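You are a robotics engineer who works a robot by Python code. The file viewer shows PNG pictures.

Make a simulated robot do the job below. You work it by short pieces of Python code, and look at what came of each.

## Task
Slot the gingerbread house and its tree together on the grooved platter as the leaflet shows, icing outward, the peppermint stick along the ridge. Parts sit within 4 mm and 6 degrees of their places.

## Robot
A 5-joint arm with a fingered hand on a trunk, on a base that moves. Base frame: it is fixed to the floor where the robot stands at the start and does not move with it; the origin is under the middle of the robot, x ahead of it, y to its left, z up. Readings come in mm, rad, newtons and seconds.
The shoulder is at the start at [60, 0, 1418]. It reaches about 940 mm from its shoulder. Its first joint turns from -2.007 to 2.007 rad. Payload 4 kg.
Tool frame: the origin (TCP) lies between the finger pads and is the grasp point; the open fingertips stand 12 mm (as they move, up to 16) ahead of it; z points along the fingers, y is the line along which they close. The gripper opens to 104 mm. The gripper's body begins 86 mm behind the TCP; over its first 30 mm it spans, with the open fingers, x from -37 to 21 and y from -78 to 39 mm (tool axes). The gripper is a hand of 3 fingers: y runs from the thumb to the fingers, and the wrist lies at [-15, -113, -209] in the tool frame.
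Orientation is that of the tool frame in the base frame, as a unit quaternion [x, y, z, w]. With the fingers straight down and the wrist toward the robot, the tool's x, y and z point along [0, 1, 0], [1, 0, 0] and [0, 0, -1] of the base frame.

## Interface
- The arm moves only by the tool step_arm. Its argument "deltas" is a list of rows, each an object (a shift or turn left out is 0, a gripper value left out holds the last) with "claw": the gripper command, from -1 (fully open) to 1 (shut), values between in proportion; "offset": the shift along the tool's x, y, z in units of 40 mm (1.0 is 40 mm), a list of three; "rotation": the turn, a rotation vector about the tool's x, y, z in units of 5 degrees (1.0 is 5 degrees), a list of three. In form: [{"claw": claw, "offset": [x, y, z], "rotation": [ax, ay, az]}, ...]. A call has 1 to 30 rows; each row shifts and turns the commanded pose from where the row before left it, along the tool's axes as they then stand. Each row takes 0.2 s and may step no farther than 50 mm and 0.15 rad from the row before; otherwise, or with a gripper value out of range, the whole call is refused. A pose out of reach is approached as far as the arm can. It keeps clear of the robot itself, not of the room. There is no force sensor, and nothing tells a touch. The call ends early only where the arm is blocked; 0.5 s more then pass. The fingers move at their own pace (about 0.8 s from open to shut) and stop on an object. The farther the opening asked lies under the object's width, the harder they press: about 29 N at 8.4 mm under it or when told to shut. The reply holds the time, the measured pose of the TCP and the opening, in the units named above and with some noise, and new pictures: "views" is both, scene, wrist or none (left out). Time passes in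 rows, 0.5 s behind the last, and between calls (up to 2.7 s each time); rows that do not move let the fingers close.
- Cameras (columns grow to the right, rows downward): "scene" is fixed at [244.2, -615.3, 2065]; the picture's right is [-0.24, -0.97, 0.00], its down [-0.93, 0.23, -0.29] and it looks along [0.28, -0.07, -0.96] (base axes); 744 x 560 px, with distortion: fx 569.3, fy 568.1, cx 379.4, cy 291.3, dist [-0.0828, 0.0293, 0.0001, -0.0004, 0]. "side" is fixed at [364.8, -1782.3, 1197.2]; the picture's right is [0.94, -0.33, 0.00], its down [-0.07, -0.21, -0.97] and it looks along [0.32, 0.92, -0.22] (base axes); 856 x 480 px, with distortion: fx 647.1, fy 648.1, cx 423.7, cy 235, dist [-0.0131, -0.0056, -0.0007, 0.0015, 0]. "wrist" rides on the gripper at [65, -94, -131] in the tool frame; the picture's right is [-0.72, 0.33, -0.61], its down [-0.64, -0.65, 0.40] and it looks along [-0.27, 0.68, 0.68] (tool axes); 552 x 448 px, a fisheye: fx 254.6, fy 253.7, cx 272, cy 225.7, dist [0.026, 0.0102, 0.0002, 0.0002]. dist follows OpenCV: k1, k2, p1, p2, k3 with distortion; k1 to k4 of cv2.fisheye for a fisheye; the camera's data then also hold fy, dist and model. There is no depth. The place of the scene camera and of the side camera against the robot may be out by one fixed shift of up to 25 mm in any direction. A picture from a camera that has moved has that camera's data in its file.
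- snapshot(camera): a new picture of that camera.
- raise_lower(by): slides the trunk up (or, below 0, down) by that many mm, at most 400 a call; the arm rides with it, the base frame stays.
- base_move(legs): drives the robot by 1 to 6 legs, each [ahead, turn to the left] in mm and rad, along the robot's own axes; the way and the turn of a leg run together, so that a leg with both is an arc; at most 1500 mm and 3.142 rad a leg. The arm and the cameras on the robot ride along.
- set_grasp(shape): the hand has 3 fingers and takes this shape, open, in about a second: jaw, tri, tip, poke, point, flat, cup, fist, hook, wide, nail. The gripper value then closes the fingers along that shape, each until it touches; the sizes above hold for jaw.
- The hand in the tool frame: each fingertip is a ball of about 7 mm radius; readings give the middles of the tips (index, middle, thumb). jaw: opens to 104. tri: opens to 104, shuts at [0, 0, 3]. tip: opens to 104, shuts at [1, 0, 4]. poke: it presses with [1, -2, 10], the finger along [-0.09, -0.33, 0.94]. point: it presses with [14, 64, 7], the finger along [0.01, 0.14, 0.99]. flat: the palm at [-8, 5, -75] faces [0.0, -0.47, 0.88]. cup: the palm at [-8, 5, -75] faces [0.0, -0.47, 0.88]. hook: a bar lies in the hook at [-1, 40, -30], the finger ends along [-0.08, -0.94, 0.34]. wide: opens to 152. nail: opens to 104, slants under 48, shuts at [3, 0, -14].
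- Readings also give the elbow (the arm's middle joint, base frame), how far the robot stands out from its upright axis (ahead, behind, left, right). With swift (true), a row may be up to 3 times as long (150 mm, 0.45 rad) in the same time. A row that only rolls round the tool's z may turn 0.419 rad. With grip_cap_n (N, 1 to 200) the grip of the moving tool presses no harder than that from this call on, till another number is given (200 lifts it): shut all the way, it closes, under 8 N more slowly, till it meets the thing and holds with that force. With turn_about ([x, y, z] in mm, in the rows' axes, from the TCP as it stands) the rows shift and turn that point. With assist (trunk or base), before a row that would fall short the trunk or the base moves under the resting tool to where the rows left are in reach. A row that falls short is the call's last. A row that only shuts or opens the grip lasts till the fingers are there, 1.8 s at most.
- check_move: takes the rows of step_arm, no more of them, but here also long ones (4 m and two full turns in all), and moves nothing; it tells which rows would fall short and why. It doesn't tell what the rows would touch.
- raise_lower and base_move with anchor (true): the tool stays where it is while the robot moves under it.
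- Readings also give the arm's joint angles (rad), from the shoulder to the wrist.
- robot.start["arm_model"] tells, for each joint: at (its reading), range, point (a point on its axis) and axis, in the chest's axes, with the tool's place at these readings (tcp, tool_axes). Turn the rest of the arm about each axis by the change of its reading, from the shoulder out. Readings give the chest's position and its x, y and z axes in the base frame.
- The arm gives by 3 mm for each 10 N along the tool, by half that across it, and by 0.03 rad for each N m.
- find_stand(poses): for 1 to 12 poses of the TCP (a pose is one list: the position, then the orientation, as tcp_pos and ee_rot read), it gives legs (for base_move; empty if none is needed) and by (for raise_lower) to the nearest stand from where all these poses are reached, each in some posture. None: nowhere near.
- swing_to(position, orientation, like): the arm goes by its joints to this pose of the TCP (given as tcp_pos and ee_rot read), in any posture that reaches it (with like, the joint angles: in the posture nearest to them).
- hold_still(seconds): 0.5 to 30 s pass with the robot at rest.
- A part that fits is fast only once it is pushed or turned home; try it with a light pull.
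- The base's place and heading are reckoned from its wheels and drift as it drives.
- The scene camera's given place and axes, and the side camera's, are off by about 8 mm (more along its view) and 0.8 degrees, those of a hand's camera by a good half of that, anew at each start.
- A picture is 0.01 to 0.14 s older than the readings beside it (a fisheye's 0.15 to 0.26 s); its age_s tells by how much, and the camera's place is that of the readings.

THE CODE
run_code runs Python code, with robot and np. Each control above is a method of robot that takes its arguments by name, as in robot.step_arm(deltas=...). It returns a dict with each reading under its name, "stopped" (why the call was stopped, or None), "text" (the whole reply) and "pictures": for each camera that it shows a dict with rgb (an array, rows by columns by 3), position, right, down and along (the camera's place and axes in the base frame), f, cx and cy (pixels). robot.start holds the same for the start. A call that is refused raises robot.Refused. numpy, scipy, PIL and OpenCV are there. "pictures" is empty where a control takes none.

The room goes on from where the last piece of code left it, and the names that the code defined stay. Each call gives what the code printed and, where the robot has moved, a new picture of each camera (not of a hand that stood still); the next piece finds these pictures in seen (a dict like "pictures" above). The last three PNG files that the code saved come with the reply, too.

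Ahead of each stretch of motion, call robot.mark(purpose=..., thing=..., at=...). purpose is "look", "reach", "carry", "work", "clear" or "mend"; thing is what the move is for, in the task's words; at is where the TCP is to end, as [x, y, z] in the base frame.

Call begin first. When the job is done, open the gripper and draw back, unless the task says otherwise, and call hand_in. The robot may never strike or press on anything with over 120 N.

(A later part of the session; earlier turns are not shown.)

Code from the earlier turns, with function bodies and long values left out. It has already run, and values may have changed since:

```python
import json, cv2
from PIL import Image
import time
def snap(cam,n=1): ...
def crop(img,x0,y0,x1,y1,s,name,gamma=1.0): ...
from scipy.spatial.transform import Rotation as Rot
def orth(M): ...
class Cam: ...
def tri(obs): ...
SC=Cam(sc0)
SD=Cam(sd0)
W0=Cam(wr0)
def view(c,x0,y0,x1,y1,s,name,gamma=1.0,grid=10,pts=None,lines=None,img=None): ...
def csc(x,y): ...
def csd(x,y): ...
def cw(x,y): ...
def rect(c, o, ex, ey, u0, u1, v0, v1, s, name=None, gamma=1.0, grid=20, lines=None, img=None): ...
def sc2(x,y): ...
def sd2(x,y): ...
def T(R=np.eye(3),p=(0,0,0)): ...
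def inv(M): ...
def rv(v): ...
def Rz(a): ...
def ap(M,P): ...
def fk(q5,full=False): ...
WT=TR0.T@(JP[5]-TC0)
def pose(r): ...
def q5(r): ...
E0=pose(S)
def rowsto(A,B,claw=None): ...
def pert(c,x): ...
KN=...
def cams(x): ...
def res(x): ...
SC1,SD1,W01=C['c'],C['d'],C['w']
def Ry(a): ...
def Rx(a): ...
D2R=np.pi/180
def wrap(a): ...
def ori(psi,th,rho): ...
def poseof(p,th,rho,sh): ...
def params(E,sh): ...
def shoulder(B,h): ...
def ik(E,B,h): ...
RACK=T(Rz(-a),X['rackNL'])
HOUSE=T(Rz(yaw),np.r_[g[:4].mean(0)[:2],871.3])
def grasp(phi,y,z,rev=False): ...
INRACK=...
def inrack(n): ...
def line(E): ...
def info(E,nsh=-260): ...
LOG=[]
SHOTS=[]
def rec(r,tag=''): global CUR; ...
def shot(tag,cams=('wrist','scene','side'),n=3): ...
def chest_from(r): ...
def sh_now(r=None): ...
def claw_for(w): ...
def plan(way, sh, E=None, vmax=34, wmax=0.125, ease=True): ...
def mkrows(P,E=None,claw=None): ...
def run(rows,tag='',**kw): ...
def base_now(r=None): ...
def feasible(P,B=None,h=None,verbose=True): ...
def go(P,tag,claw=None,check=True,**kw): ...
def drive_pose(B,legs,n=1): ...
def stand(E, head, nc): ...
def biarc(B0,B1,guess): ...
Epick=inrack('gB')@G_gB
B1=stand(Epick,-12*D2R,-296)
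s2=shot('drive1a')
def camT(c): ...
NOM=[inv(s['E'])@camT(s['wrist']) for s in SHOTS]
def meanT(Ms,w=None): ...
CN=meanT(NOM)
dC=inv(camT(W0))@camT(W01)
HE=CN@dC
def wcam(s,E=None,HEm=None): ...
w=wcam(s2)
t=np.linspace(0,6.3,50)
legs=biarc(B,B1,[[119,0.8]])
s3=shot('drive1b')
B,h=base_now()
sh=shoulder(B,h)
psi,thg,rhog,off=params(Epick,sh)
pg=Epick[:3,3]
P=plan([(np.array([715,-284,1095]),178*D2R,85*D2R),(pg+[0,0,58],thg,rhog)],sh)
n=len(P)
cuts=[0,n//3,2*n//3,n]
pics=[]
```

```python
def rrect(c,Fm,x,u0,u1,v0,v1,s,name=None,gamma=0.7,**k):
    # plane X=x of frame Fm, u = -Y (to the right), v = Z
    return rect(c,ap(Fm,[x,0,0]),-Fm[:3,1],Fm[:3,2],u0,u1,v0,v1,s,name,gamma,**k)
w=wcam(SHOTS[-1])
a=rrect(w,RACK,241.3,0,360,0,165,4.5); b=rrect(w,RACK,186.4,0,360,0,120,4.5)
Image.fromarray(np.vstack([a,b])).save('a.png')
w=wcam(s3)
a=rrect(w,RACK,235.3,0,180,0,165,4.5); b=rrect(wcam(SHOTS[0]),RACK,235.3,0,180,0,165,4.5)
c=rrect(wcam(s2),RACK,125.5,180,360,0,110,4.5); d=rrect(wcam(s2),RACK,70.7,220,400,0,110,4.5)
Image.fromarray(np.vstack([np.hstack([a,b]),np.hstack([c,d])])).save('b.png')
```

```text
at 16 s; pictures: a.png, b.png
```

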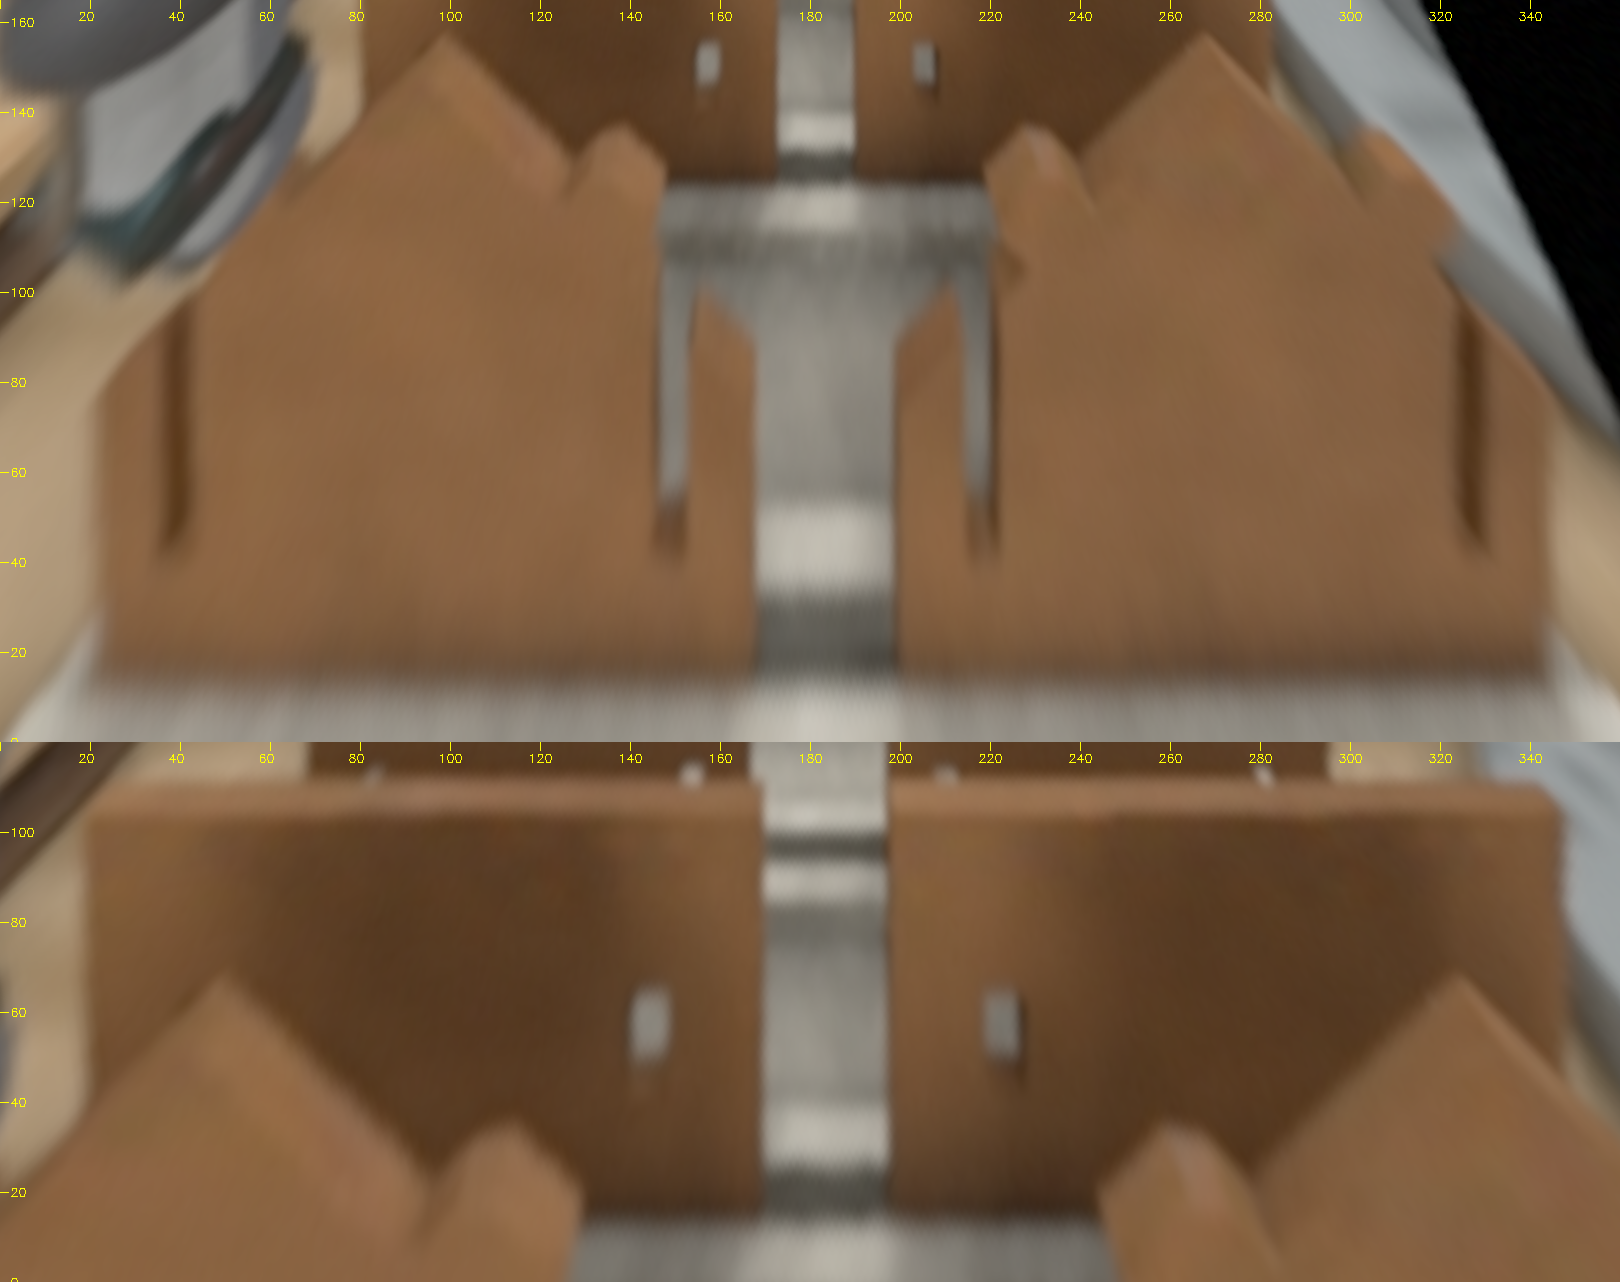

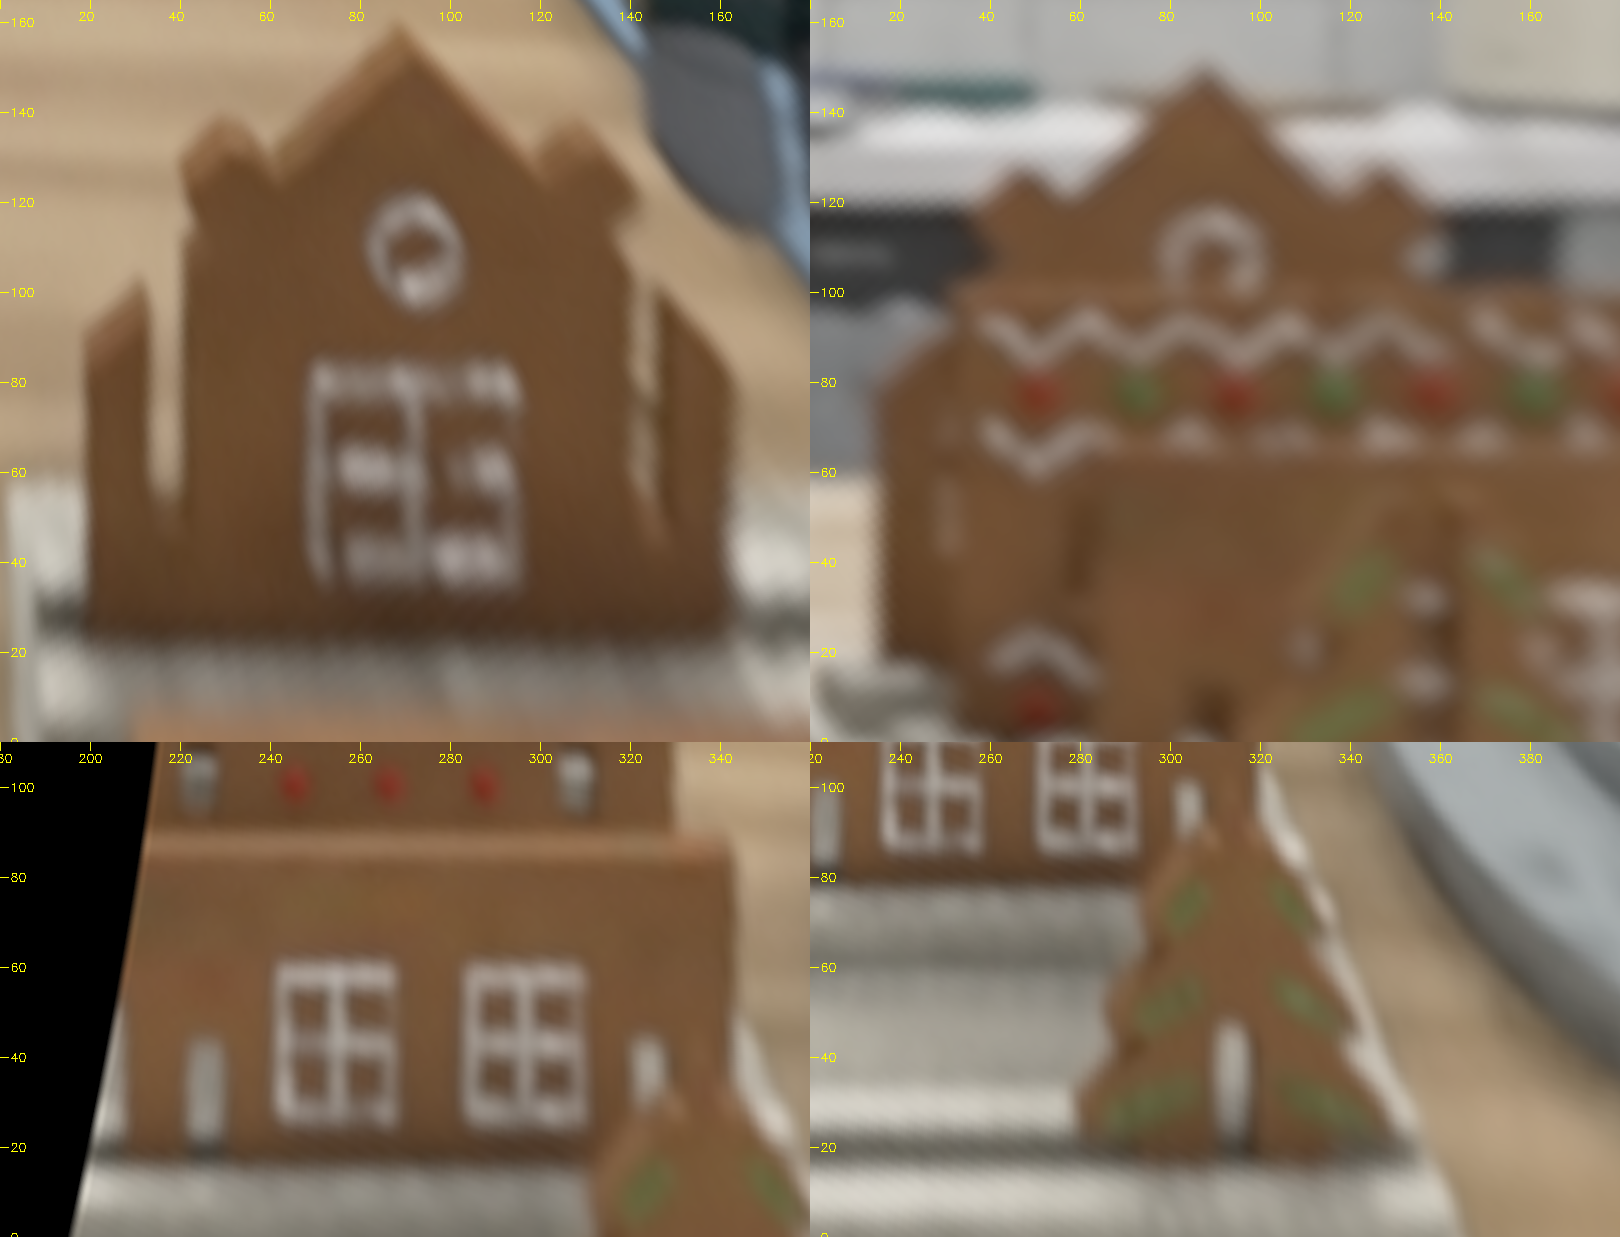

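```python
src=r'''
from scipy.ndimage import map_coordinates, gaussian_filter
PV={}; PR={}
def par(n,v,s):
    v=np.atleast_1d(np.array(v,float)); PV[n]=v.copy(); PR[n]=(v.copy(),np.ones_like(v)*np.array(s,float))
class Acc:
    def __init__(s,d): s.d=d; s.used=set()
    def __call__(s,n):
        s.used.add(n); v=s.d[n]; return v if len(v)>1 else v[0]
def rod(v):
    t=np.sqrt(v@v)
    K=np.array([[0,-v[2],v[1]],[v[2],0,-v[0]],[-v[1],v[0],0]])
    return np.eye(3)+K+K@K/2 if t<1e-6 else np.eye(3)+np.sin(t)/t*K+(1-np.cos(t))/t**2*K@K
def X6(x): return T(rod(np.asarray(x[3:6],float)*D2R),x[:3])
def mirror(h): return [(a,b) for a,b in h]+[(-a,b) for a,b in h[::-1] if a>1e-9]
def box(x0,x1,y0,y1,z0,z1): return ([[(y0,z0),(y1,z0),(y1,z1),(y0,z1)]],x0,x1,None)
MX=T(Rz(-np.pi/2))   # prism local y -> object X, local x -> object -Y
def bar(prof,y0,y1): return ([prof],-y1,-y0,MX)
def sh_gable(p):
    W,H,k,sy,sw,sb,s1,s2,th=p('gable'); t=p('t'); c=1/np.hypot(1,k); s=k*c
    A=lambda a,h:(a*c+h*s,H-a*s+h*c)
    return [([mirror([(W,0),(W,H-W*k),(sy+sw,H-(sy+sw)*k),(sy+sw,sb),(sy-sw,sb),(sy-sw,H-(sy-sw)*k),A(s2,0),A(s2,th),A(s1,th),A(s1,0),(0,H)])],-t/2,t/2,None)]
def sh_wall(p):
    L,H,sy,sw,st=p('wall'); t=p('t')
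    return [([mirror([(sy-sw,0),(sy-sw,st),(sy+sw,st),(sy+sw,0),(L,0),(L,H)])],-t/2,t/2,None)]
def sh_roof(p):
    L,H,hy,hw,z0,z1=p('roof'); t=p('t')
    return [([[(-L,0),(L,0),(L,H),(-L,H)]]+[[(y-hw,z0),(y-hw,z1),(y+hw,z1),(y+hw,z0)] for y in(-hy,hy)],-t/2,t/2,None)]
def tree_half(p):
    a=p('tree'); return [(a[0],0),(a[0],a[1]),(a[2],a[1]),(a[3],a[4]),(a[5],a[4]),(a[6],a[7]),(a[8],a[7])],a[9],a[10],a[11]
def sh_treeA(p):
    h,H,sw,sz=tree_half(p); t=p('t'); y,z=h[-1]
    return [([mirror(h+[(sw,H-(H-z)*sw/y),(sw,sz)])],-t/2,t/2,None)]
def sh_treeB(p):
    h,H,sw,sz=tree_half(p); t=p('t')
    return [([mirror([(sw,sz),(sw,0)]+h+[(0,H)])],-t/2,t/2,None)]
def sh_rack(p):
    X1,Y1,th,x0,pitch,g,w,hh,ya,yb=p('rack'); o=[box(0,X1,Y1,0,-th,0)]
    for i in range(4):
        x=x0+i*pitch; o+=[box(x-g-w,x-g,yb,ya,0,hh),box(x+g,x+g+w,yb,ya,0,hh)]
    return o
def sh_plat(p):
    x0,x1,y0,y1,th=p('plat'); gx,g,w,hh,rl,ch,cw=p('rails'); sy,sw,sx,shh=p('stops'); tx,ty,ta,tb,ts=p('tstops')
    o=[box(x0,x1,y0,y1,-th,0)]
    def pair(x,ya,yb): return [bar([(x+s*g,0),(x+s*(g+w),0),(x+s*(g+w),hh),(x+s*(g+cw),hh),(x+s*g,hh-ch)],ya,yb) for s in(-1,1)]
    for x in(-gx,gx):
        o+=pair(x,-rl,rl)+[box(x-sx,x+sx,s*sy-sw,s*sy+sw,0,shh) for s in(-1,1)]
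    o+=pair(tx,ty+ta,ty+tb)+pair(tx,ty-tb,ty-ta)+[box(tx-sx,tx+sx,ty+s*ts-sw,ty+s*ts+sw,0,shh) for s in(-1,1)]
    return o
SHAPE=dict(gB=sh_gable,gF=sh_gable,wA=sh_wall,wB=sh_wall,rA=sh_roof,rB=sh_roof,tA=sh_treeA,tB=sh_treeB,rack=sh_rack,plat=sh_plat)
NOMP={}   # pose name -> (parent, nominal pose)
def addpose(n,parent,M,sig): NOMP[n]=(parent,M.copy()); par(n,np.zeros(6),sig)
def standT(p,k):
    c=STANDS[k]; return T(p=c)@X6(p('stand%d'%k))@T(p=-c)
def toolW(p,s): return standT(p,s['stand'])@s['Ef']@X6(p('d_%d'%s['id']))
def poseW(p,n,s=None):
    if n=='W': return np.eye(4)
    if n=='TOOL': return toolW(p,s)
    pa,M=NOMP[n]; return poseW(p,pa,s)@M@X6(p(n))
def camW(p,s,c):
    if c=='wrist': M=toolW(p,s)@CN@X6(p('he'))
    else:
        c0=s[c]; x=p(c); M=T(rod(x[3:]*D2R)@c0.R,c0.pos+x[:3]+p('shift'))
    return s[c].copy(M[:3,3],M[:3,:3])
def pverts(pr):
    loops,x0,x1,M=pr; q=np.concatenate([np.array(l,float) for l in loops]); n=len(q)
    V=np.empty((2*n,3)); V[:n,0]=x0; V[n:,0]=x1; V[:n,1:]=q; V[n:,1:]=q
    return V if M is None else ap(M,V)
def pedges(pr):
    loops=pr[0]; n=sum(len(l) for l in loops); E=[]; o=0
    for l in loops:
        m=len(l)
        for i in range(m): a,b=o+i,o+(i+1)%m; E+=[(a,b),(a+n,b+n),(a,a+n)]
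        o+=m
    return np.array(E)
def overts(p,s,o): return ap(poseW(p,s['state'][o],s),np.concatenate([pverts(pr) for pr in SHAPE[o](p)]))
def oedges(p,o):
    E=[]; k=0
    for pr in SHAPE[o](p): e=pedges(pr); E.append(e+k); k+=e.max()+1
    return np.concatenate(E)
def occluded(pr,M,C,P):
    loops,x0,x1,L=pr; Mi=inv(M if L is None else M@L); c=ap(Mi,C); q=ap(Mi,P); d=c-q
    dx=np.where(abs(d[:,0])<1e-9,1e-9,d[:,0]); ta=(x0-q[:,0])/dx; tb=(x1-q[:,0])/dx
    t0=np.clip(np.minimum(ta,tb),0,1); t1=np.clip(np.maximum(ta,tb),0,1); idx=np.nonzero(t1>t0)[0]; out=np.zeros(len(P),bool)
    if not len(idx): return out
    a=q[idx,1:]+d[idx,1:]*t0[idx,None]; b=q[idx,1:]+d[idx,1:]*t1[idx,None]
    U=np.concatenate([np.array(l,float) for l in loops]); V=np.concatenate([np.roll(np.array(l,float),-1,0) for l in loops])
    e=V-U; ay=a[:,1:2]; ins=(((U[:,1]>ay)!=(V[:,1]>ay))&(a[:,0:1]<U[:,0]+(ay-U[:,1])*e[:,0]/np.where(e[:,1]==0,1e-9,e[:,1]))).sum(1)%2==1
    r=(b-a)[:,None]; w=U[None]-a[:,None]; cr=lambda u,v:u[...,0]*v[...,1]-u[...,1]*v[...,0]
    den=cr(r,e[None]); den=np.where(abs(den)<1e-12,1e-12,den); t=cr(w,e[None])/den; u=cr(w,r)/den
    out[idx]=ins|((t>=0)&(t<=1)&(u>=0)&(u<=1)).any(1); return out
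def hidden(p,s,C,P,eps=0.35):
    D=C-P; Q=P+eps*D/np.linalg.norm(D,axis=1,keepdims=True); h=np.zeros(len(P),bool)
    for o,n in s['state'].items():
        M=poseW(p,n,s)
        for pr in SHAPE[o](p): h|=occluded(pr,M,C,Q)
    return h
def robomask(p,s,c):
    cam=camW(p,s,c); m=np.zeros(cam.img.shape[:2],np.uint8); E=toolW(p,s); I=lambda u:tuple(int(round(float(np.clip(a,-5e3,5e3)))) for a in u)
    tp=cam.proj(ap(E,s['r']['fingertips']))
    if c=='wrist':
        cv2.fillPoly(m,[np.array([(338,186),(350,175),(385,179),(440,200),(500,230),(552,226),(552,448),(446,448),(437,388),(405,350),(382,312),(345,333),(305,354),(282,346),(272,318),(290,285),(315,252),(335,225)],np.int32)],1)
        k=s.get('fmask',1)
        if k:
            for a,b in((tp[0],(338,203)),(tp[1],(345,222))):
                mid=(a+np.array(b))/2+[-5,-7]; cv2.line(m,I(a),I(mid),1,27); cv2.line(m,I(mid),I(b),1,33)
        mid=(tp[2]+np.array([292,328]))/2+[-4,7]; cv2.line(m,I(tp[2]),I(mid),1,31); cv2.line(m,I(mid),(292,328),1,42)
        m|=cv2.dilate((cv2.GaussianBlur(cam.img.max(2),(0,0),1)<9).astype(np.uint8)*(np.hypot(*np.meshgrid(np.arange(552)-272,np.arange(448)-226))>260),np.ones((15,15),np.uint8))
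    else:
        S_=standT(p,s['stand']); el=ap(S_,s['r']['elbow']); shp=ap(S_,s['sh']); w=ap(E,WT); k=ap(E,[-10,5,-100]); cm=ap(E,CN[:3,3])
        for a,b,rad in((shp,el,95),(el,w,72),(w,k,45),(k,ap(E,[-3,42,-45]),20),(ap(E,[-3,42,-45]),ap(E,np.mean(s['r']['fingertips'][:2],0)),18),(ap(E,[-5,-50,-90]),ap(E,[0,-42,-35]),22),(ap(E,[0,-42,-35]),ap(E,s['r']['fingertips'][2]),12),(cm,w,22)):
            for q in np.linspace(a,b,14):
                d=(q-cam.pos)@cam.R[:,2]
                if d>150 and np.linalg.norm(q-cam.pos)<1.6*d: cv2.circle(m,I(cam.proj(q)),int(rad*cam.f/d+2),1,-1)
    for poly in s.get('mask_'+c,[]): cv2.fillPoly(m,[np.array(poly,np.int32)],1)
    return m
def samples(p,s,c,objs=None,step=2.5):
    cam=camW(p,s,c); out=[]; Hh,Ww=cam.img.shape[:2]; m=robomask(p,s,c)
    for oi,o in enumerate(s['state']):
        V=overts(p,s,o); E=oedges(p,o); uv=cam.proj(V); L=np.linalg.norm(uv[E[:,0]]-uv[E[:,1]],axis=1); n=np.clip(L/step,1,160).astype(int)
        ei=np.repeat(np.arange(len(E)),n); t=np.concatenate([(np.arange(k)+.5)/k for k in n]); a,b=E[ei,0],E[ei,1]
        P=V[a]+(V[b]-V[a])*t[:,None]; u=cam.proj(P); d=cam.proj(P+(V[b]-V[a])*1e-3)-u; d/=np.linalg.norm(d,axis=1,keepdims=True)+1e-12
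        ok=(u[:,0]>4)&(u[:,0]<Ww-5)&(u[:,1]>4)&(u[:,1]<Hh-5)&((P-cam.pos)@cam.R[:,2]>20)
        end=np.minimum(t,1-t)*L[ei]
        out.append(np.c_[np.full(len(t),oi),a,b,t,u,-d[:,1],d[:,0],P,end][ok])
    A=np.concatenate(out); A=A[~hidden(p,s,cam.pos,A[:,8:11])]
    return A[m[np.round(A[:,5]).astype(int),np.round(A[:,4]).astype(int)]==0],cam,m
from scipy.spatial import cKDTree
def measure(p,s,c,R=2.0,objs=None,gmin=3.0):
    A,cam,m=samples(p,s,c); names=list(s['state'])
    if len(A)==0: return None
    u=A[:,4:6]; n=A[:,6:8]; tg=np.c_[n[:,1],-n[:,0]]
    # neighbouring parallel model edges on either side
    lo=np.full(len(A),-99.); hi=np.full(len(A),99.)
    pr=cKDTree(u).query_pairs(2*R+3,output_type='ndarray'); pr=np.r_[pr,pr[:,::-1]]; i,j=pr.T
    k=(A[i,:3]!=A[j,:3]).any(1)&(abs(((u[j]-u[i])*tg[i]).sum(1))<1.6)&(abs((n[i]*n[j]).sum(1))>0.8); i,j=i[k],j[k]; dn=((u[j]-u[i])*n[i]).sum(1)
    np.minimum.at(hi,i[dn>=0],dn[dn>=0]); np.maximum.at(lo,i[dn<0],dn[dn<0])
    # outline test: is one side of the edge off this object?
    def onobj(off):
        D=cam.ray(u+n*off); far=cam.pos+D*(np.linalg.norm(A[:,8:11]-cam.pos,axis=1)[:,None]+25); h=np.zeros(len(A),bool)
        for oi,o in enumerate(names):
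            k=A[:,0]==oi
            if k.any():
                M=poseW(p,s['state'][o],s); prs=SHAPE[o](p)
                if len(prs)>1: h[k]=True
                else: h[k]=occluded(prs[0],M,cam.pos,far[k])
        return h
    sil=~(onobj(.15)&onobj(-.15)); single=np.array([len(SHAPE[o](p))==1 for o in names])[A[:,0].astype(int)]
    gap=np.minimum(hi,-lo); ok=(A[:,11]>1.2)&np.where(sil,gap>0.0,gap>(2.6 if c=='wrist' else 2.0))
    if objs is not None: ok&=np.isin(A[:,0],[names.index(o) for o in objs if o in names])
    ds=np.arange(-R-1,R+1.01,0.25); key='_sm'
    if not hasattr(s[c],key): setattr(s[c],key,[gaussian_filter(s[c].img[...,k],0.5) for k in range(3)])
    sm=getattr(s[c],key); prof=np.zeros((len(A),len(ds),3))
    for tt in(-1,0,1):
        q=u[:,None]+tg[:,None]*tt+n[:,None]*ds[None,:,None]
        for k in range(3): prof[...,k]+=map_coordinates(sm[k],[q[...,1],q[...,0]],order=1)/3
    g=(prof[:,4:]-prof[:,:-4]); d2=ds[2:-2]
    lum=g.mean(2); G=np.sqrt(lum**2+4*((g-lum[...,None])**2).mean(2))
    G=gaussian_filter(G,(0,1.0)); pk=np.zeros_like(G,bool); pk[:,1:-1]=(G[:,1:-1]>=G[:,:-2])&(G[:,1:-1]>G[:,2:])
    wide=np.where(sil,0.9,0.5)[:,None]
    allow=pk&(abs(d2)<=R)&(d2<np.maximum(hi[:,None]*wide,1.0))&(d2>np.minimum(lo[:,None]*wide,-1.0))
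    sc=np.where(allow,G*np.exp(-0.5*(d2/R)**2),0); b=np.clip(sc.argmax(1),1,len(d2)-2); r=np.arange(len(A)); gm=G[r,b]
    ok&=(sc.max(1)>0)&(gm>gmin)
    den=G[r,b-1]-2*gm+G[r,b+1]; off=d2[b]+0.25*np.clip(0.5*(G[r,b-1]-G[r,b+1])/np.where(abs(den)<1e-9,-1e-9,den),-1,1)
    sig=np.sqrt(0.3**2+(3.0/np.maximum(gm,1))**2)*np.where(sil,1,1.5)*np.where(gap<2.2,1.5,1)
    return dict(s=s,c=c,o=A[ok,0].astype(int),a=A[ok,1].astype(int),b=A[ok,2].astype(int),t=A[ok,3],uv=(u+n*off[:,None])[ok],n=n[ok],sig=sig[ok]*1.5,off=off[ok])
def mres(p,m,only=None):
    s=m['s']; cam=camW(p,s,m['c']); P=np.zeros((len(m['t']),3))
    for oi,o in enumerate(s['state']):
        k=m['o']==oi
        if k.any():
            if only is not None and o not in only: P[k]=m['_P'][k]; continue
            V=overts(p,s,o); P[k]=V[m['a'][k]]+(V[m['b'][k]]-V[m['a'][k]])*m['t'][k,None]
    if only is None: m['_P']=P
    return ((cam.proj(P)-m['uv'])*m['n']).sum(1)/m['sig']
EXTRA=[]   # functions p -> residuals (already scaled)
def solve(ms,free,iters=2,k=1.0,extra=None):
    extra=EXTRA if extra is None else extra
    free=list(dict.fromkeys(free)); o=np.cumsum([0]+[len(PV[n]) for n in free]); I={n:np.arange(o[i],o[i+1]) for i,n in enumerate(free)}; N=o[-1]
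    for it in range(iters):
        Hs=np.zeros((N,N)); gs=np.zeros(N); blocks=[]
        for n in free:
            w=1/PR[n][1]**2; Hs[I[n],I[n]]+=w; gs[I[n]]+=w*(PV[n]-PR[n][0])
        for m in list(ms)+list(extra):
            isf=callable(m); p=Acc(PV); r0=np.asarray(m(p) if isf else mres(p,m),float); used=[n for n in free if n in p.used]
            if not used or not len(r0): continue
            if not isf:
                dep={}
                for ob in m['s']['state']: q=Acc(PV); overts(q,m['s'],ob); dep[ob]=q.used
            J=[]
            for n in used:
                only=None if isf else [ob for ob in dep if n in dep[ob]]
                for j in range(len(PV[n])):
                    if PR[n][1][j]<1e-3: J.append(np.zeros(len(r0))); continue
                    PV[n][j]+=1e-3; J.append((np.asarray(m(p) if isf else mres(p,m,only),float)-r0)/1e-3); PV[n][j]-=1e-3
            blocks.append((np.array(J).T,r0,np.concatenate([I[n] for n in used]),isf))
        dx=np.zeros(N)
        for _ in range(6):
            H2=Hs.copy(); g2=gs.copy()
            for J,r0,ix,isf in blocks:
                r=r0+J@dx[ix]; w=np.ones(len(r)) if isf else 1/(1+(r/k)**2); H2[np.ix_(ix,ix)]+=J.T@(J*w[:,None]); g2[ix]+=J.T@(w*r0)
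            dx=-np.linalg.solve(H2,g2)
        for n in free: PV[n]+=dx[I[n]]
    sd=np.sqrt(np.diag(np.linalg.inv(H2))); return {n:sd[I[n]] for n in free}
def overlay(s,c,box=None,sc=3,name=None,gamma=0.8,m=None,mask=False):
    p=Acc(PV); A,cam,mk=samples(p,s,c,step=1.0 if sc<5 else 0.7); Hh,Ww=cam.img.shape[:2]; x0,y0,x1,y1=box or (0,0,Ww,Hh)
    o=view(cam,x0,y0,x1,y1,sc,None,gamma,20,img=cam.img*(1-0.3*mk[...,None]).astype(np.float32) if mask else None)
    for u in (A[:,4:6]-[x0,y0])*sc:
        x,y=int(round(u[0])),int(round(u[1]))
        if 0<=x<o.shape[1] and 0<=y<o.shape[0]: o[y,x]=(0,255,0)
    if m is not None:
        for u in (m['uv']-[x0,y0])*sc: cv2.circle(o,(int(round(u[0])),int(round(u[1]))),1,(255,0,255),-1)
    if name: Image.fromarray(o).save(name)
    return o
'''
open('fit.py','w').write(src); exec(src)
NOM=[inv(s['E'])@camT(s['wrist']) for s in SHOTS]; CN=meanT(NOM); print(CN,np.std([M[:3,3] for M in NOM],0),np.std([Rot.from_matrix(M[:3,:3]@CN[:3,:3].T).as_rotvec() for M in NOM],0))
par('t',6,0.5); par('gable',[73,149,1,55,3.7,40,44,62,12],[3,3,.05,3,1,3,3,3,3]); par('wall',[68.5,80,50,3.7,40],[3,3,2,1,3]); par('roof',[76,103,50,4,44,66],[3,3,2,1,4,4])
par('tree',[22.5,12,38,22,38,30,13,62,21,95,3.7,45],[2,3,3,3,3,3,3,3,3,3,1,3]); par('rack',[258,-357,4,73.7,54.9,3.6,6,14,-5,-352],[5,5,2,4,2,1,2,3,4,4])
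par('plat',[-96,94,-203,103,7],[4,4,4,4,2]); par('rails',[50,3.6,6,10,45,3,2.5],[2,1,2,3,3,2,1.5]); par('stops',[77.7,3,9.5,4],[2,1,2,2]); par('tstops',[-33.5,-155,7,22,26],[3,3,2,2,2])
addpose('RACK','W',RACK,[6,6,6,.02,.02,1]); addpose('HOUSE','W',HOUSE,[6,6,6,.02,.02,1])
for n,(x,y) in INRACK.items(): addpose(n+'_rack','RACK',T(p=[x,y-2,0]),[3,4,1e-4,1e-4,1.5,.3])
d=inv(CN)@HE; par('he',np.zeros(6),[4,4,4,.4,.4,.4]); PV['he']=np.r_[d[:3,3],Rot.from_matrix(d[:3,:3]).as_rotvec()/D2R]
par('shift',np.zeros(3),14)
for c,c1,c0 in(('scene',SC1,SC),('side',SD1,SD)):
    par(c,np.zeros(6),[7,7,7,.6,.6,.6]); PV[c]=np.r_[c1.pos-c0.pos,Rot.from_matrix(c1.R@c0.R.T).as_rotvec()/D2R]
STANDS={}; STATE={'rack':'RACK','plat':'HOUSE',**{n:n+'_rack' for n in INRACK}}
def newstand(k,c,init=None,sig=(8,8,.7,.05,.05,1)):
    STANDS[k]=np.array([c[0],c[1],0.]); par('stand%d'%k,np.zeros(6) if init is None else init,sig)
def reg(s,k,state=None):
    s['id']=[i for i,a in enumerate(SHOTS) if a is s][0]; s['stand']=k; s['state']=dict(STATE if state is None else state)
    s['Ef']=meanT([s['E'],camT(s['wrist'])@inv(CN)],[1,0.8]); s['sh']=shoulder(*base_now(s['r'])); par('d_%d'%s['id'],np.zeros(6),[.6,.6,.6,.12,.12,.12]); return s
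newstand(0,[0,0],sig=1e-4); newstand(1,[101,-55]); newstand(2,[195,-124])
for s,k in zip(SHOTS,[0,0,0,1,2,2,2,2]): reg(s,k)
print([s['tag'] for s in SHOTS])
t0=time.time()
Image.fromarray(np.vstack([np.hstack([overlay(SHOTS[i],'wrist',sc=1.6,mask=True) for i in pr]) for pr in((4,5),(6,7))])).save('a.png'); print(time.time()-t0)
```

```text
[[  -0.719   -0.641   -0.269   65.187]
 [   0.326   -0.652    0.684  -94.276]
 [  -0.614    0.404    0.678 -131.006]
 [   0.       0.       0.       1.   ]] [0.845 0.63  0.422] [0.002 0.001 0.001]
['start', 'up', 'up2', 'drive1a', 'drive1b', 'roll8', 'roll17', 'roll26']
3.193660020828247
at 16 s; pictures: a.png
```

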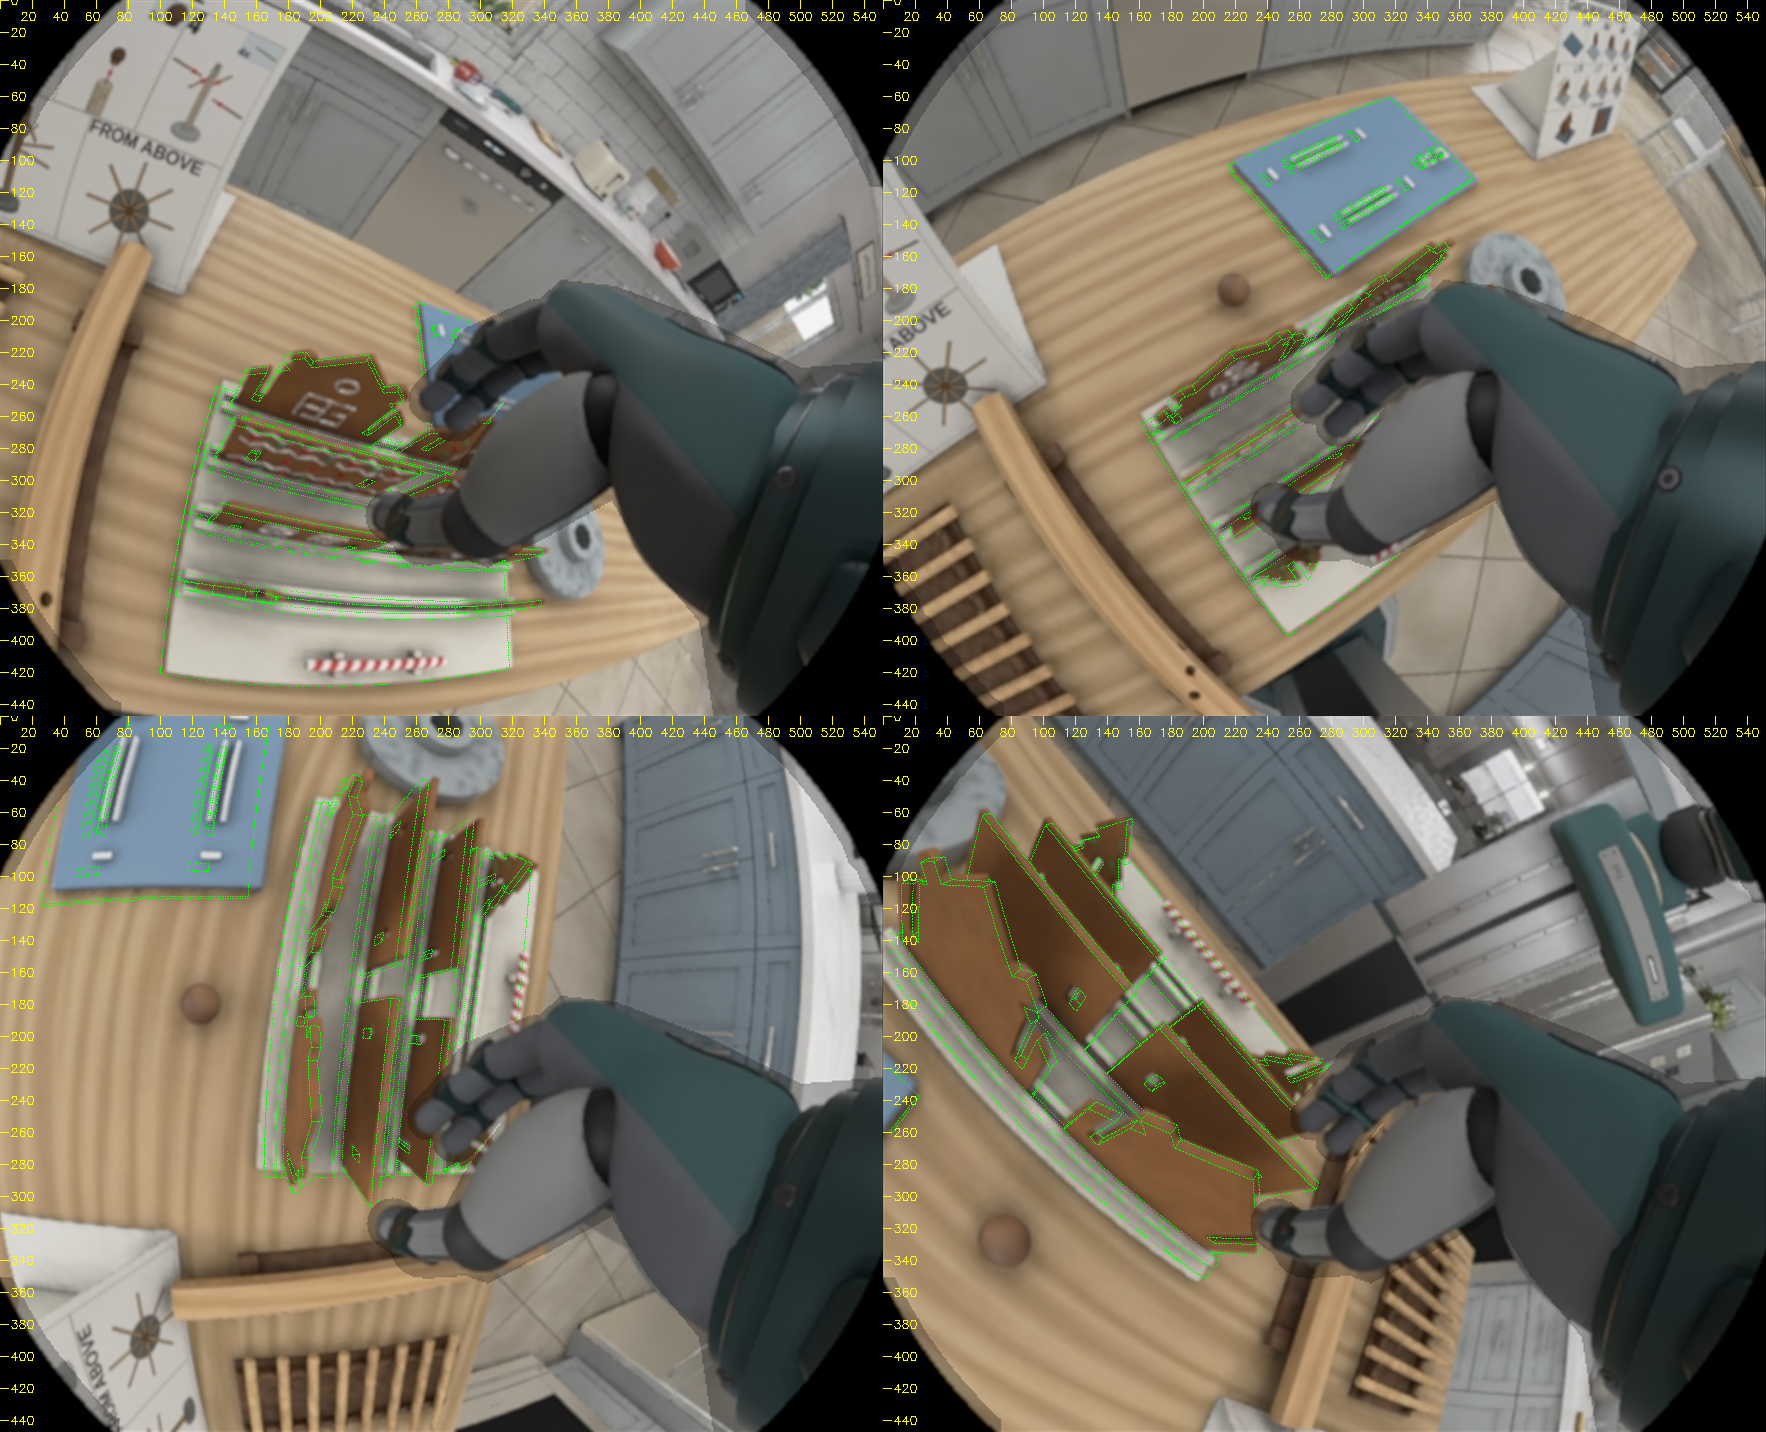

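```python
a=SHOTS[-1]['wrist']; b=Cam(snap('wrist',3)[0]); print(a.pos,b.pos,seen['wrist']['position'],seen['wrist']['age_s'])
print(cv2.phaseCorrelate(a.img[60:330,20:240].mean(2).astype(np.float64),b.img[60:330,20:240].mean(2).astype(np.float64)))
r=rec(robot.hold_still(seconds=0.5),'hold'); s=shot('pre gB'); c=s['wrist']; print(c.pos)
print(cv2.phaseCorrelate(b.img[60:330,20:240].mean(2).astype(np.float64),c.img[60:330,20:240].mean(2).astype(np.float64)))
reg(s,2)
for t,r in LOG:
    F=T(orth(np.array(r['chest axes']).T),r['chest position'])@fk(q5(r)); D=F@inv(pose(r)); print(t,F[:3,3]-pose(r)[:3,3],Rot.from_matrix(D[:3,:3]).as_rotvec()/D2R)
```

```text
[ 851.6 -383.6 1166.3] [ 851.6 -383.6 1166.3] [ 851.6 -383.6 1166.3] 0.248
((0.49461827848664086, 0.001610883544429953), 1.0097548697528171)
hold t 16.6 stop None tcp [762.0, -292.2, 1048.0] w 38.7 q [0.089 1.395 0.82  1.593 2.859] base [195.7, -123.4, -0.202] chest [195.6, -124.6, 1418.3]
[ 851.6 -383.5 1166.2]
((0.7823556222858201, 0.2185062421969235), 0.9907307566189226)
up [ 0.673  0.621 -1.429] [ 0.036  0.157 -0.033]
up2 [ 0.121  2.441 -1.577] [-0.026 -0.068  0.072]
drive1a [0.205 0.32  0.142] [-0.108  0.072 -0.048]
drive1b [-0.703 -0.893  0.093] [-0.103 -0.027 -0.107]
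roll8 [-1.371 -2.017  0.488] [-0.064 -0.096  0.022]
roll17 [-0.902 -0.317  0.498] [-0.094  0.048  0.095]
roll26 [ 0.183 -0.086  1.113] [-0.137 -0.07  -0.125]
hold [ 0.183 -0.086  1.213] [-0.137 -0.07  -0.125]
at 17 s; pictures: scene, wrist, side
```

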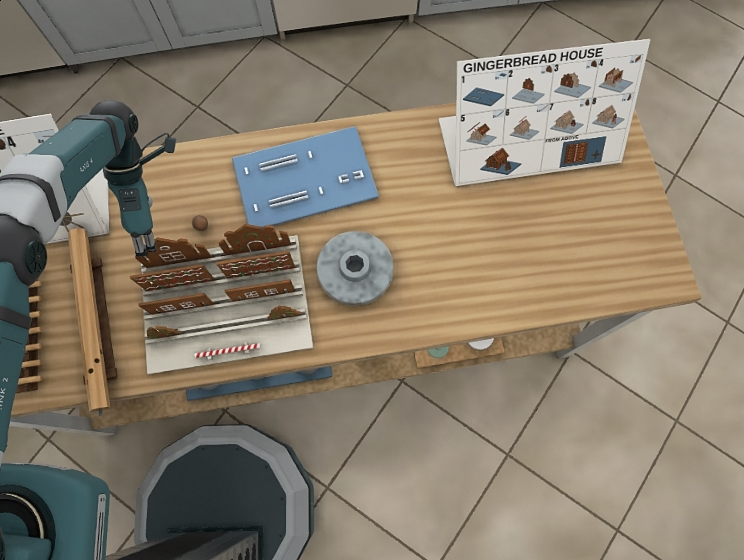

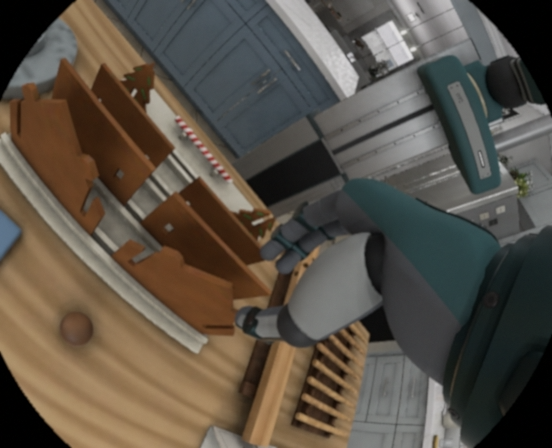

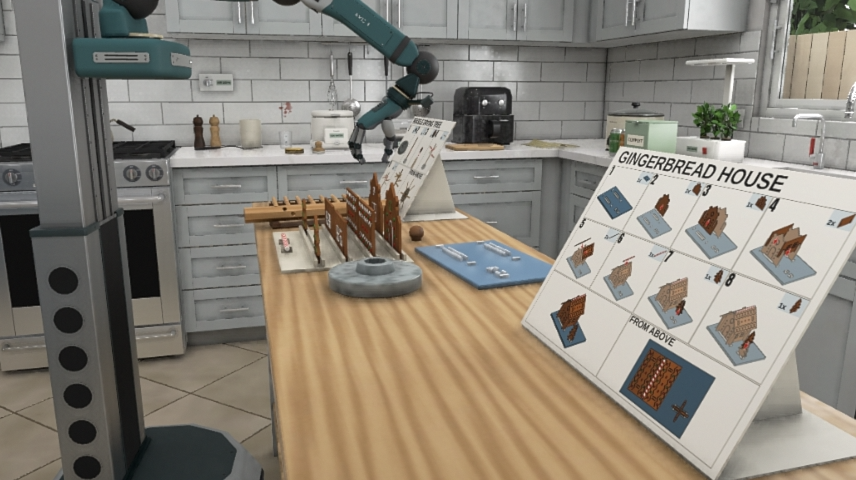

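```python
for i in (1,2,5,6): PR['d_%d'%i]=(np.zeros(6),np.array([6,6,6,2,2,2.]))
PR['d_7']=(np.zeros(6),np.array([1,1,1,.3,.3,.3])); PR['d_4']=(np.zeros(6),np.array([.8,.8,.8,.2,.2,.2]))
# lag: start the two rolling shots a little back along their path
for i,f in((5,0.12),(6,0.2)):
    s=SHOTS[i]; k=cuts[i-4]; D=inv(P[k-1])@P[k-2]; PV['d_%d'%i]=f*np.r_[D[:3,3],Rot.from_matrix(D[:3,:3]).as_rotvec()/D2R]
p=Acc(PV)
def stat(ms): 
    return ' | '.join('%s/%s n%d %.2f'%(m['s']['tag'],m['c'][:2],len(m['t']),np.median(abs(mres(p,m)*m['sig']))) for m in ms)
t0=time.time()
for i in (1,2,5,6):
    for R in (5,4,3,2):
        m=measure(p,SHOTS[i],'wrist',R,objs=['plat','gB','gF','rA','rB','wA','wB'],gmin=6); solve([m],['d_%d'%i],1,k=2)
    print(i,PV['d_%d'%i],stat([m]))
VIEWS=[(SHOTS[i],'wrist') for i in (0,1,3,4,5,6,8)]+[(SHOTS[0],'scene'),(SHOTS[0],'side')]
POSES=['he','shift','scene','side','RACK','HOUSE','stand1','stand2']+['d_%d'%s['id'] for s,c in VIEWS]+[n+'_rack' for n in INRACK]
DIMS=['t','gable','wall','roof','tree','rack','plat','rails','stops','tstops']
def tipres(p):
    r=[]
    for k,Pt,uv in KN:
        Pw=ap(toolW(p,SHOTS[0])@inv(E0),Pt); r.append((camW(p,SHOTS[0],{'c':'scene','d':'side','w':'wrist'}[k]).proj(Pw)-uv)/(1.5 if k=='w' else 0.6))
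    return np.concatenate(r)
EXTRA[:]=[tipres]
for R,fr in((3,POSES),(2.5,POSES+DIMS),(2,POSES+DIMS)):
    ms=[measure(p,s,c,R) for s,c in VIEWS]; sd=solve(ms,fr,1); print(R,stat(ms),time.time()-t0)
for n in POSES+DIMS: print(n,PV[n].round(2))
```

```text
1 [ -7.79  -12.633  17.947  -2.634   0.241  -0.291] up/wr n140 0.37
numpy/_core/fromnumeric.py:3860: RuntimeWarning: Mean of empty slice.
  return _methods._mean(a, axis=axis, dtype=dtype,
numpy/_core/_methods.py:144: RuntimeWarning: invalid value encountered in scalar divide
  ret = ret.dtype.type(ret / rcount)
2 [0. 0. 0. 0. 0. 0.] up2/wr n0 nan
5 [-1.187 -2.642  3.762  0.225 -0.667 -0.404] roll8/wr n361 0.23
6 [-4.626  1.003  2.629  0.753 -0.61  -2.03 ] roll17/wr n586 0.28
3 start/wr n308 0.53 | up/wr n224 0.56 | drive1a/wr n459 0.55 | drive1b/wr n995 0.56 | roll8/wr n673 0.29 | roll17/wr n1336 0.24 | pre gB/wr n1371 0.34 | start/sc n1144 0.39 | start/si n716 0.53 4.539318084716797
2.5 start/wr n304 0.48 | up/wr n224 0.41 | drive1a/wr n481 0.34 | drive1b/wr n1009 0.25 | roll8/wr n642 0.14 | roll17/wr n1335 0.14 | pre gB/wr n1538 0.27 | start/sc n1131 0.20 | start/si n701 0.23 6.799713850021362
2 start/wr n327 0.40 | up/wr n240 0.32 | drive1a/wr n534 0.26 | drive1b/wr n1052 0.15 | roll8/wr n654 0.12 | roll17/wr n1296 0.14 | pre gB/wr n1591 0.24 | start/sc n1159 0.14 | start/si n775 0.22 9.12718915939331
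he [ 1.25 -5.19 -0.59  0.08  0.1  -0.47]
shift [ 2.46 10.93  5.64]
scene [ 1.63 -6.67  0.46 -0.84  0.14  0.09]
side [-1.02  9.4   0.94  0.22 -0.15 -0.16]
RACK [-1.27  0.77 -0.14 -0.01 -0.    0.02]
HOUSE [ 0.11 -1.32 -1.14  0.    0.    0.21]
stand1 [-5.22 -8.86 -0.66  0.05  0.01  0.94]
stand2 [-1.94  3.16  0.09 -0.    0.01  0.13]
d_0 [ 0.11  0.3  -0.39 -0.03 -0.04  0.  ]
d_1 [-4.04 -6.93  4.54 -1.12 -0.06 -0.05]
d_3 [-0.08  0.01  0.48  0.08  0.01 -0.02]
d_4 [ 0.32 -0.05  0.42  0.12 -0.03 -0.08]
d_5 [-1.14  0.41  1.54 -0.04 -0.47 -0.34]
d_6 [-1.93  0.52  0.06  0.11 -0.55 -1.89]
d_8 [ 0.12  0.05 -0.34 -0.05  0.01  0.04]
d_0 [ 0.11  0.3  -0.39 -0.03 -0.04  0.  ]
d_0 [ 0.11  0.3  -0.39 -0.03 -0.04  0.  ]
gB_rack [ 0.69  0.75  0.    0.    0.   -0.01]
gF_rack [ 0.36 -0.46  0.    0.    0.14  0.01]
rA_rack [ 0.32  1.55  0.    0.    0.3  -0.08]
rB_rack [ 0.57 -0.35  0.    0.    0.16  0.06]
wA_rack [0.8  0.5  0.   0.   0.17 0.08]
wB_rack [ 0.91  0.27  0.    0.    0.01 -0.05]
tA_rack [ 0.39 -1.87  0.    0.    0.6  -0.12]
tB_rack [ 0.84  0.27  0.    0.    0.22 -0.17]
t [5.67]
gable [ 73.02 148.63   1.    54.72   4.1   38.98  43.2   60.    13.76]
wall [68.   83.5  50.01  4.23 41.98]
roof [ 75.13 104.25  49.99   4.19  39.87  63.71]
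tree [21.53 14.03 38.92 21.47 41.73 29.45 12.97 65.37 21.16 94.98  4.39 44.94]
rack [ 256.21 -357.58    6.87   74.8    54.69    3.63    6.81   13.77   -4.91 -352.78]
plat [-101.1    95.7  -203.12  103.89    8.59]
rails [50.1   3.55  5.04 10.   46.87  3.    2.5 ]
stops [77.41  3.05  7.54  5.08]
tstops [ -35.49 -153.98    7.06   22.15   25.74]
at 17 s; pictures: none, as the robot has not moved
```

```python
POSES=list(dict.fromkeys(POSES))
for R in (2.5,2,2,1.5,1.5):
    ms=[measure(p,s,c,R) for s,c in VIEWS]; sd=solve(ms,POSES+DIMS,1)
print(stat(ms))
for n in POSES+DIMS: print(n,PV[n].round(2), sd[n].round(2) if n in('he','t') else '')
print(tipres(p).round(1))
overlay(SHOTS[8],'wrist',(0,50,290,360),5,'a.png')
overlay(SHOTS[5],'wrist',(210,50,380,180),9,'b.png')
```

```text
start/wr n416 0.31 | up/wr n285 0.29 | drive1a/wr n521 0.26 | drive1b/wr n1048 0.14 | roll8/wr n667 0.13 | roll17/wr n1321 0.14 | pre gB/wr n1459 0.18 | start/sc n1158 0.13 | start/si n759 0.20
he [ 1.32 -5.22 -0.55  0.1   0.09 -0.53] [0.61 0.66 0.82 0.13 0.11 0.12]
shift [ 3.2  12.43  5.05] 
scene [ 1.73 -6.76  0.19 -0.89  0.16  0.15] 
side [-0.93  9.87  1.08  0.21 -0.23 -0.12] 
RACK [-2.06  0.79 -0.23 -0.   -0.01  0.1 ] 
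HOUSE [-0.73 -0.11 -0.64  0.    0.    0.23] 
stand1 [-5.49 -8.98 -0.35  0.05  0.    0.92] 
stand2 [-2.64  3.59  0.08 -0.01  0.02  0.13] 
d_0 [ 0.08  0.17 -0.15 -0.04 -0.11 -0.03] 
d_1 [-2.73 -3.38  1.04 -0.49 -0.18  0.14] 
d_3 [-0.06  0.02  0.26  0.15  0.06 -0.02] 
d_4 [ 0.3  -0.03  0.34  0.12 -0.03 -0.08] 
d_5 [-1.12  0.43  1.45 -0.05 -0.49 -0.33] 
d_6 [-2.    0.34  0.06  0.07 -0.56 -1.89] 
d_8 [ 0.11  0.05 -0.28 -0.11  0.03  0.05] 
gB_rack [ 0.72  0.86  0.    0.    0.05 -0.04] 
gF_rack [ 0.36 -0.14  0.    0.    0.18 -0.01] 
rA_rack [ 0.71  1.62  0.    0.    0.23 -0.08] 
rB_rack [0.72 0.03 0.   0.   0.18 0.04] 
wA_rack [1.06 0.58 0.   0.   0.14 0.07] 
wB_rack [ 1.14  0.65  0.    0.    0.01 -0.07] 
tA_rack [ 0.56 -1.95  0.    0.    0.68 -0.1 ] 
tB_rack [ 1.06  0.89  0.    0.    0.3  -0.05] 
t [5.63] [0.05]
gable [ 72.9  148.86   1.    54.67   4.1   39.46  43.21  59.99  13.73] 
wall [67.91 83.98 49.87  4.44 42.38] 
roof [ 74.99 104.71  49.84   4.28  40.57  64.52] 
tree [22.14 13.98 39.51 19.36 43.9  28.7  11.86 66.34 20.99 95.15  4.49 45.44] 
rack [ 251.45 -357.85    7.74   74.96   54.69    3.62    6.88   14.23   -4.9  -352.61] 
plat [-100.84   96.01 -203.23  103.46    8.55] 
rails [50.19  3.4   4.61 10.   47.01  3.    2.5 ] 
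stops [77.26  3.07  7.61  5.35] 
tstops [ -35.04 -153.56    7.21   22.     26.04] 
[ 0.1  2.7 -0.2  0.2  0.4 -0.3 -0.1  0.4  0.2  0.2  0.2  0.8 -0.3 -0.4  0.2 -0.5  0.5 -1.2]
at 17 s; pictures: a.png, b.png
```

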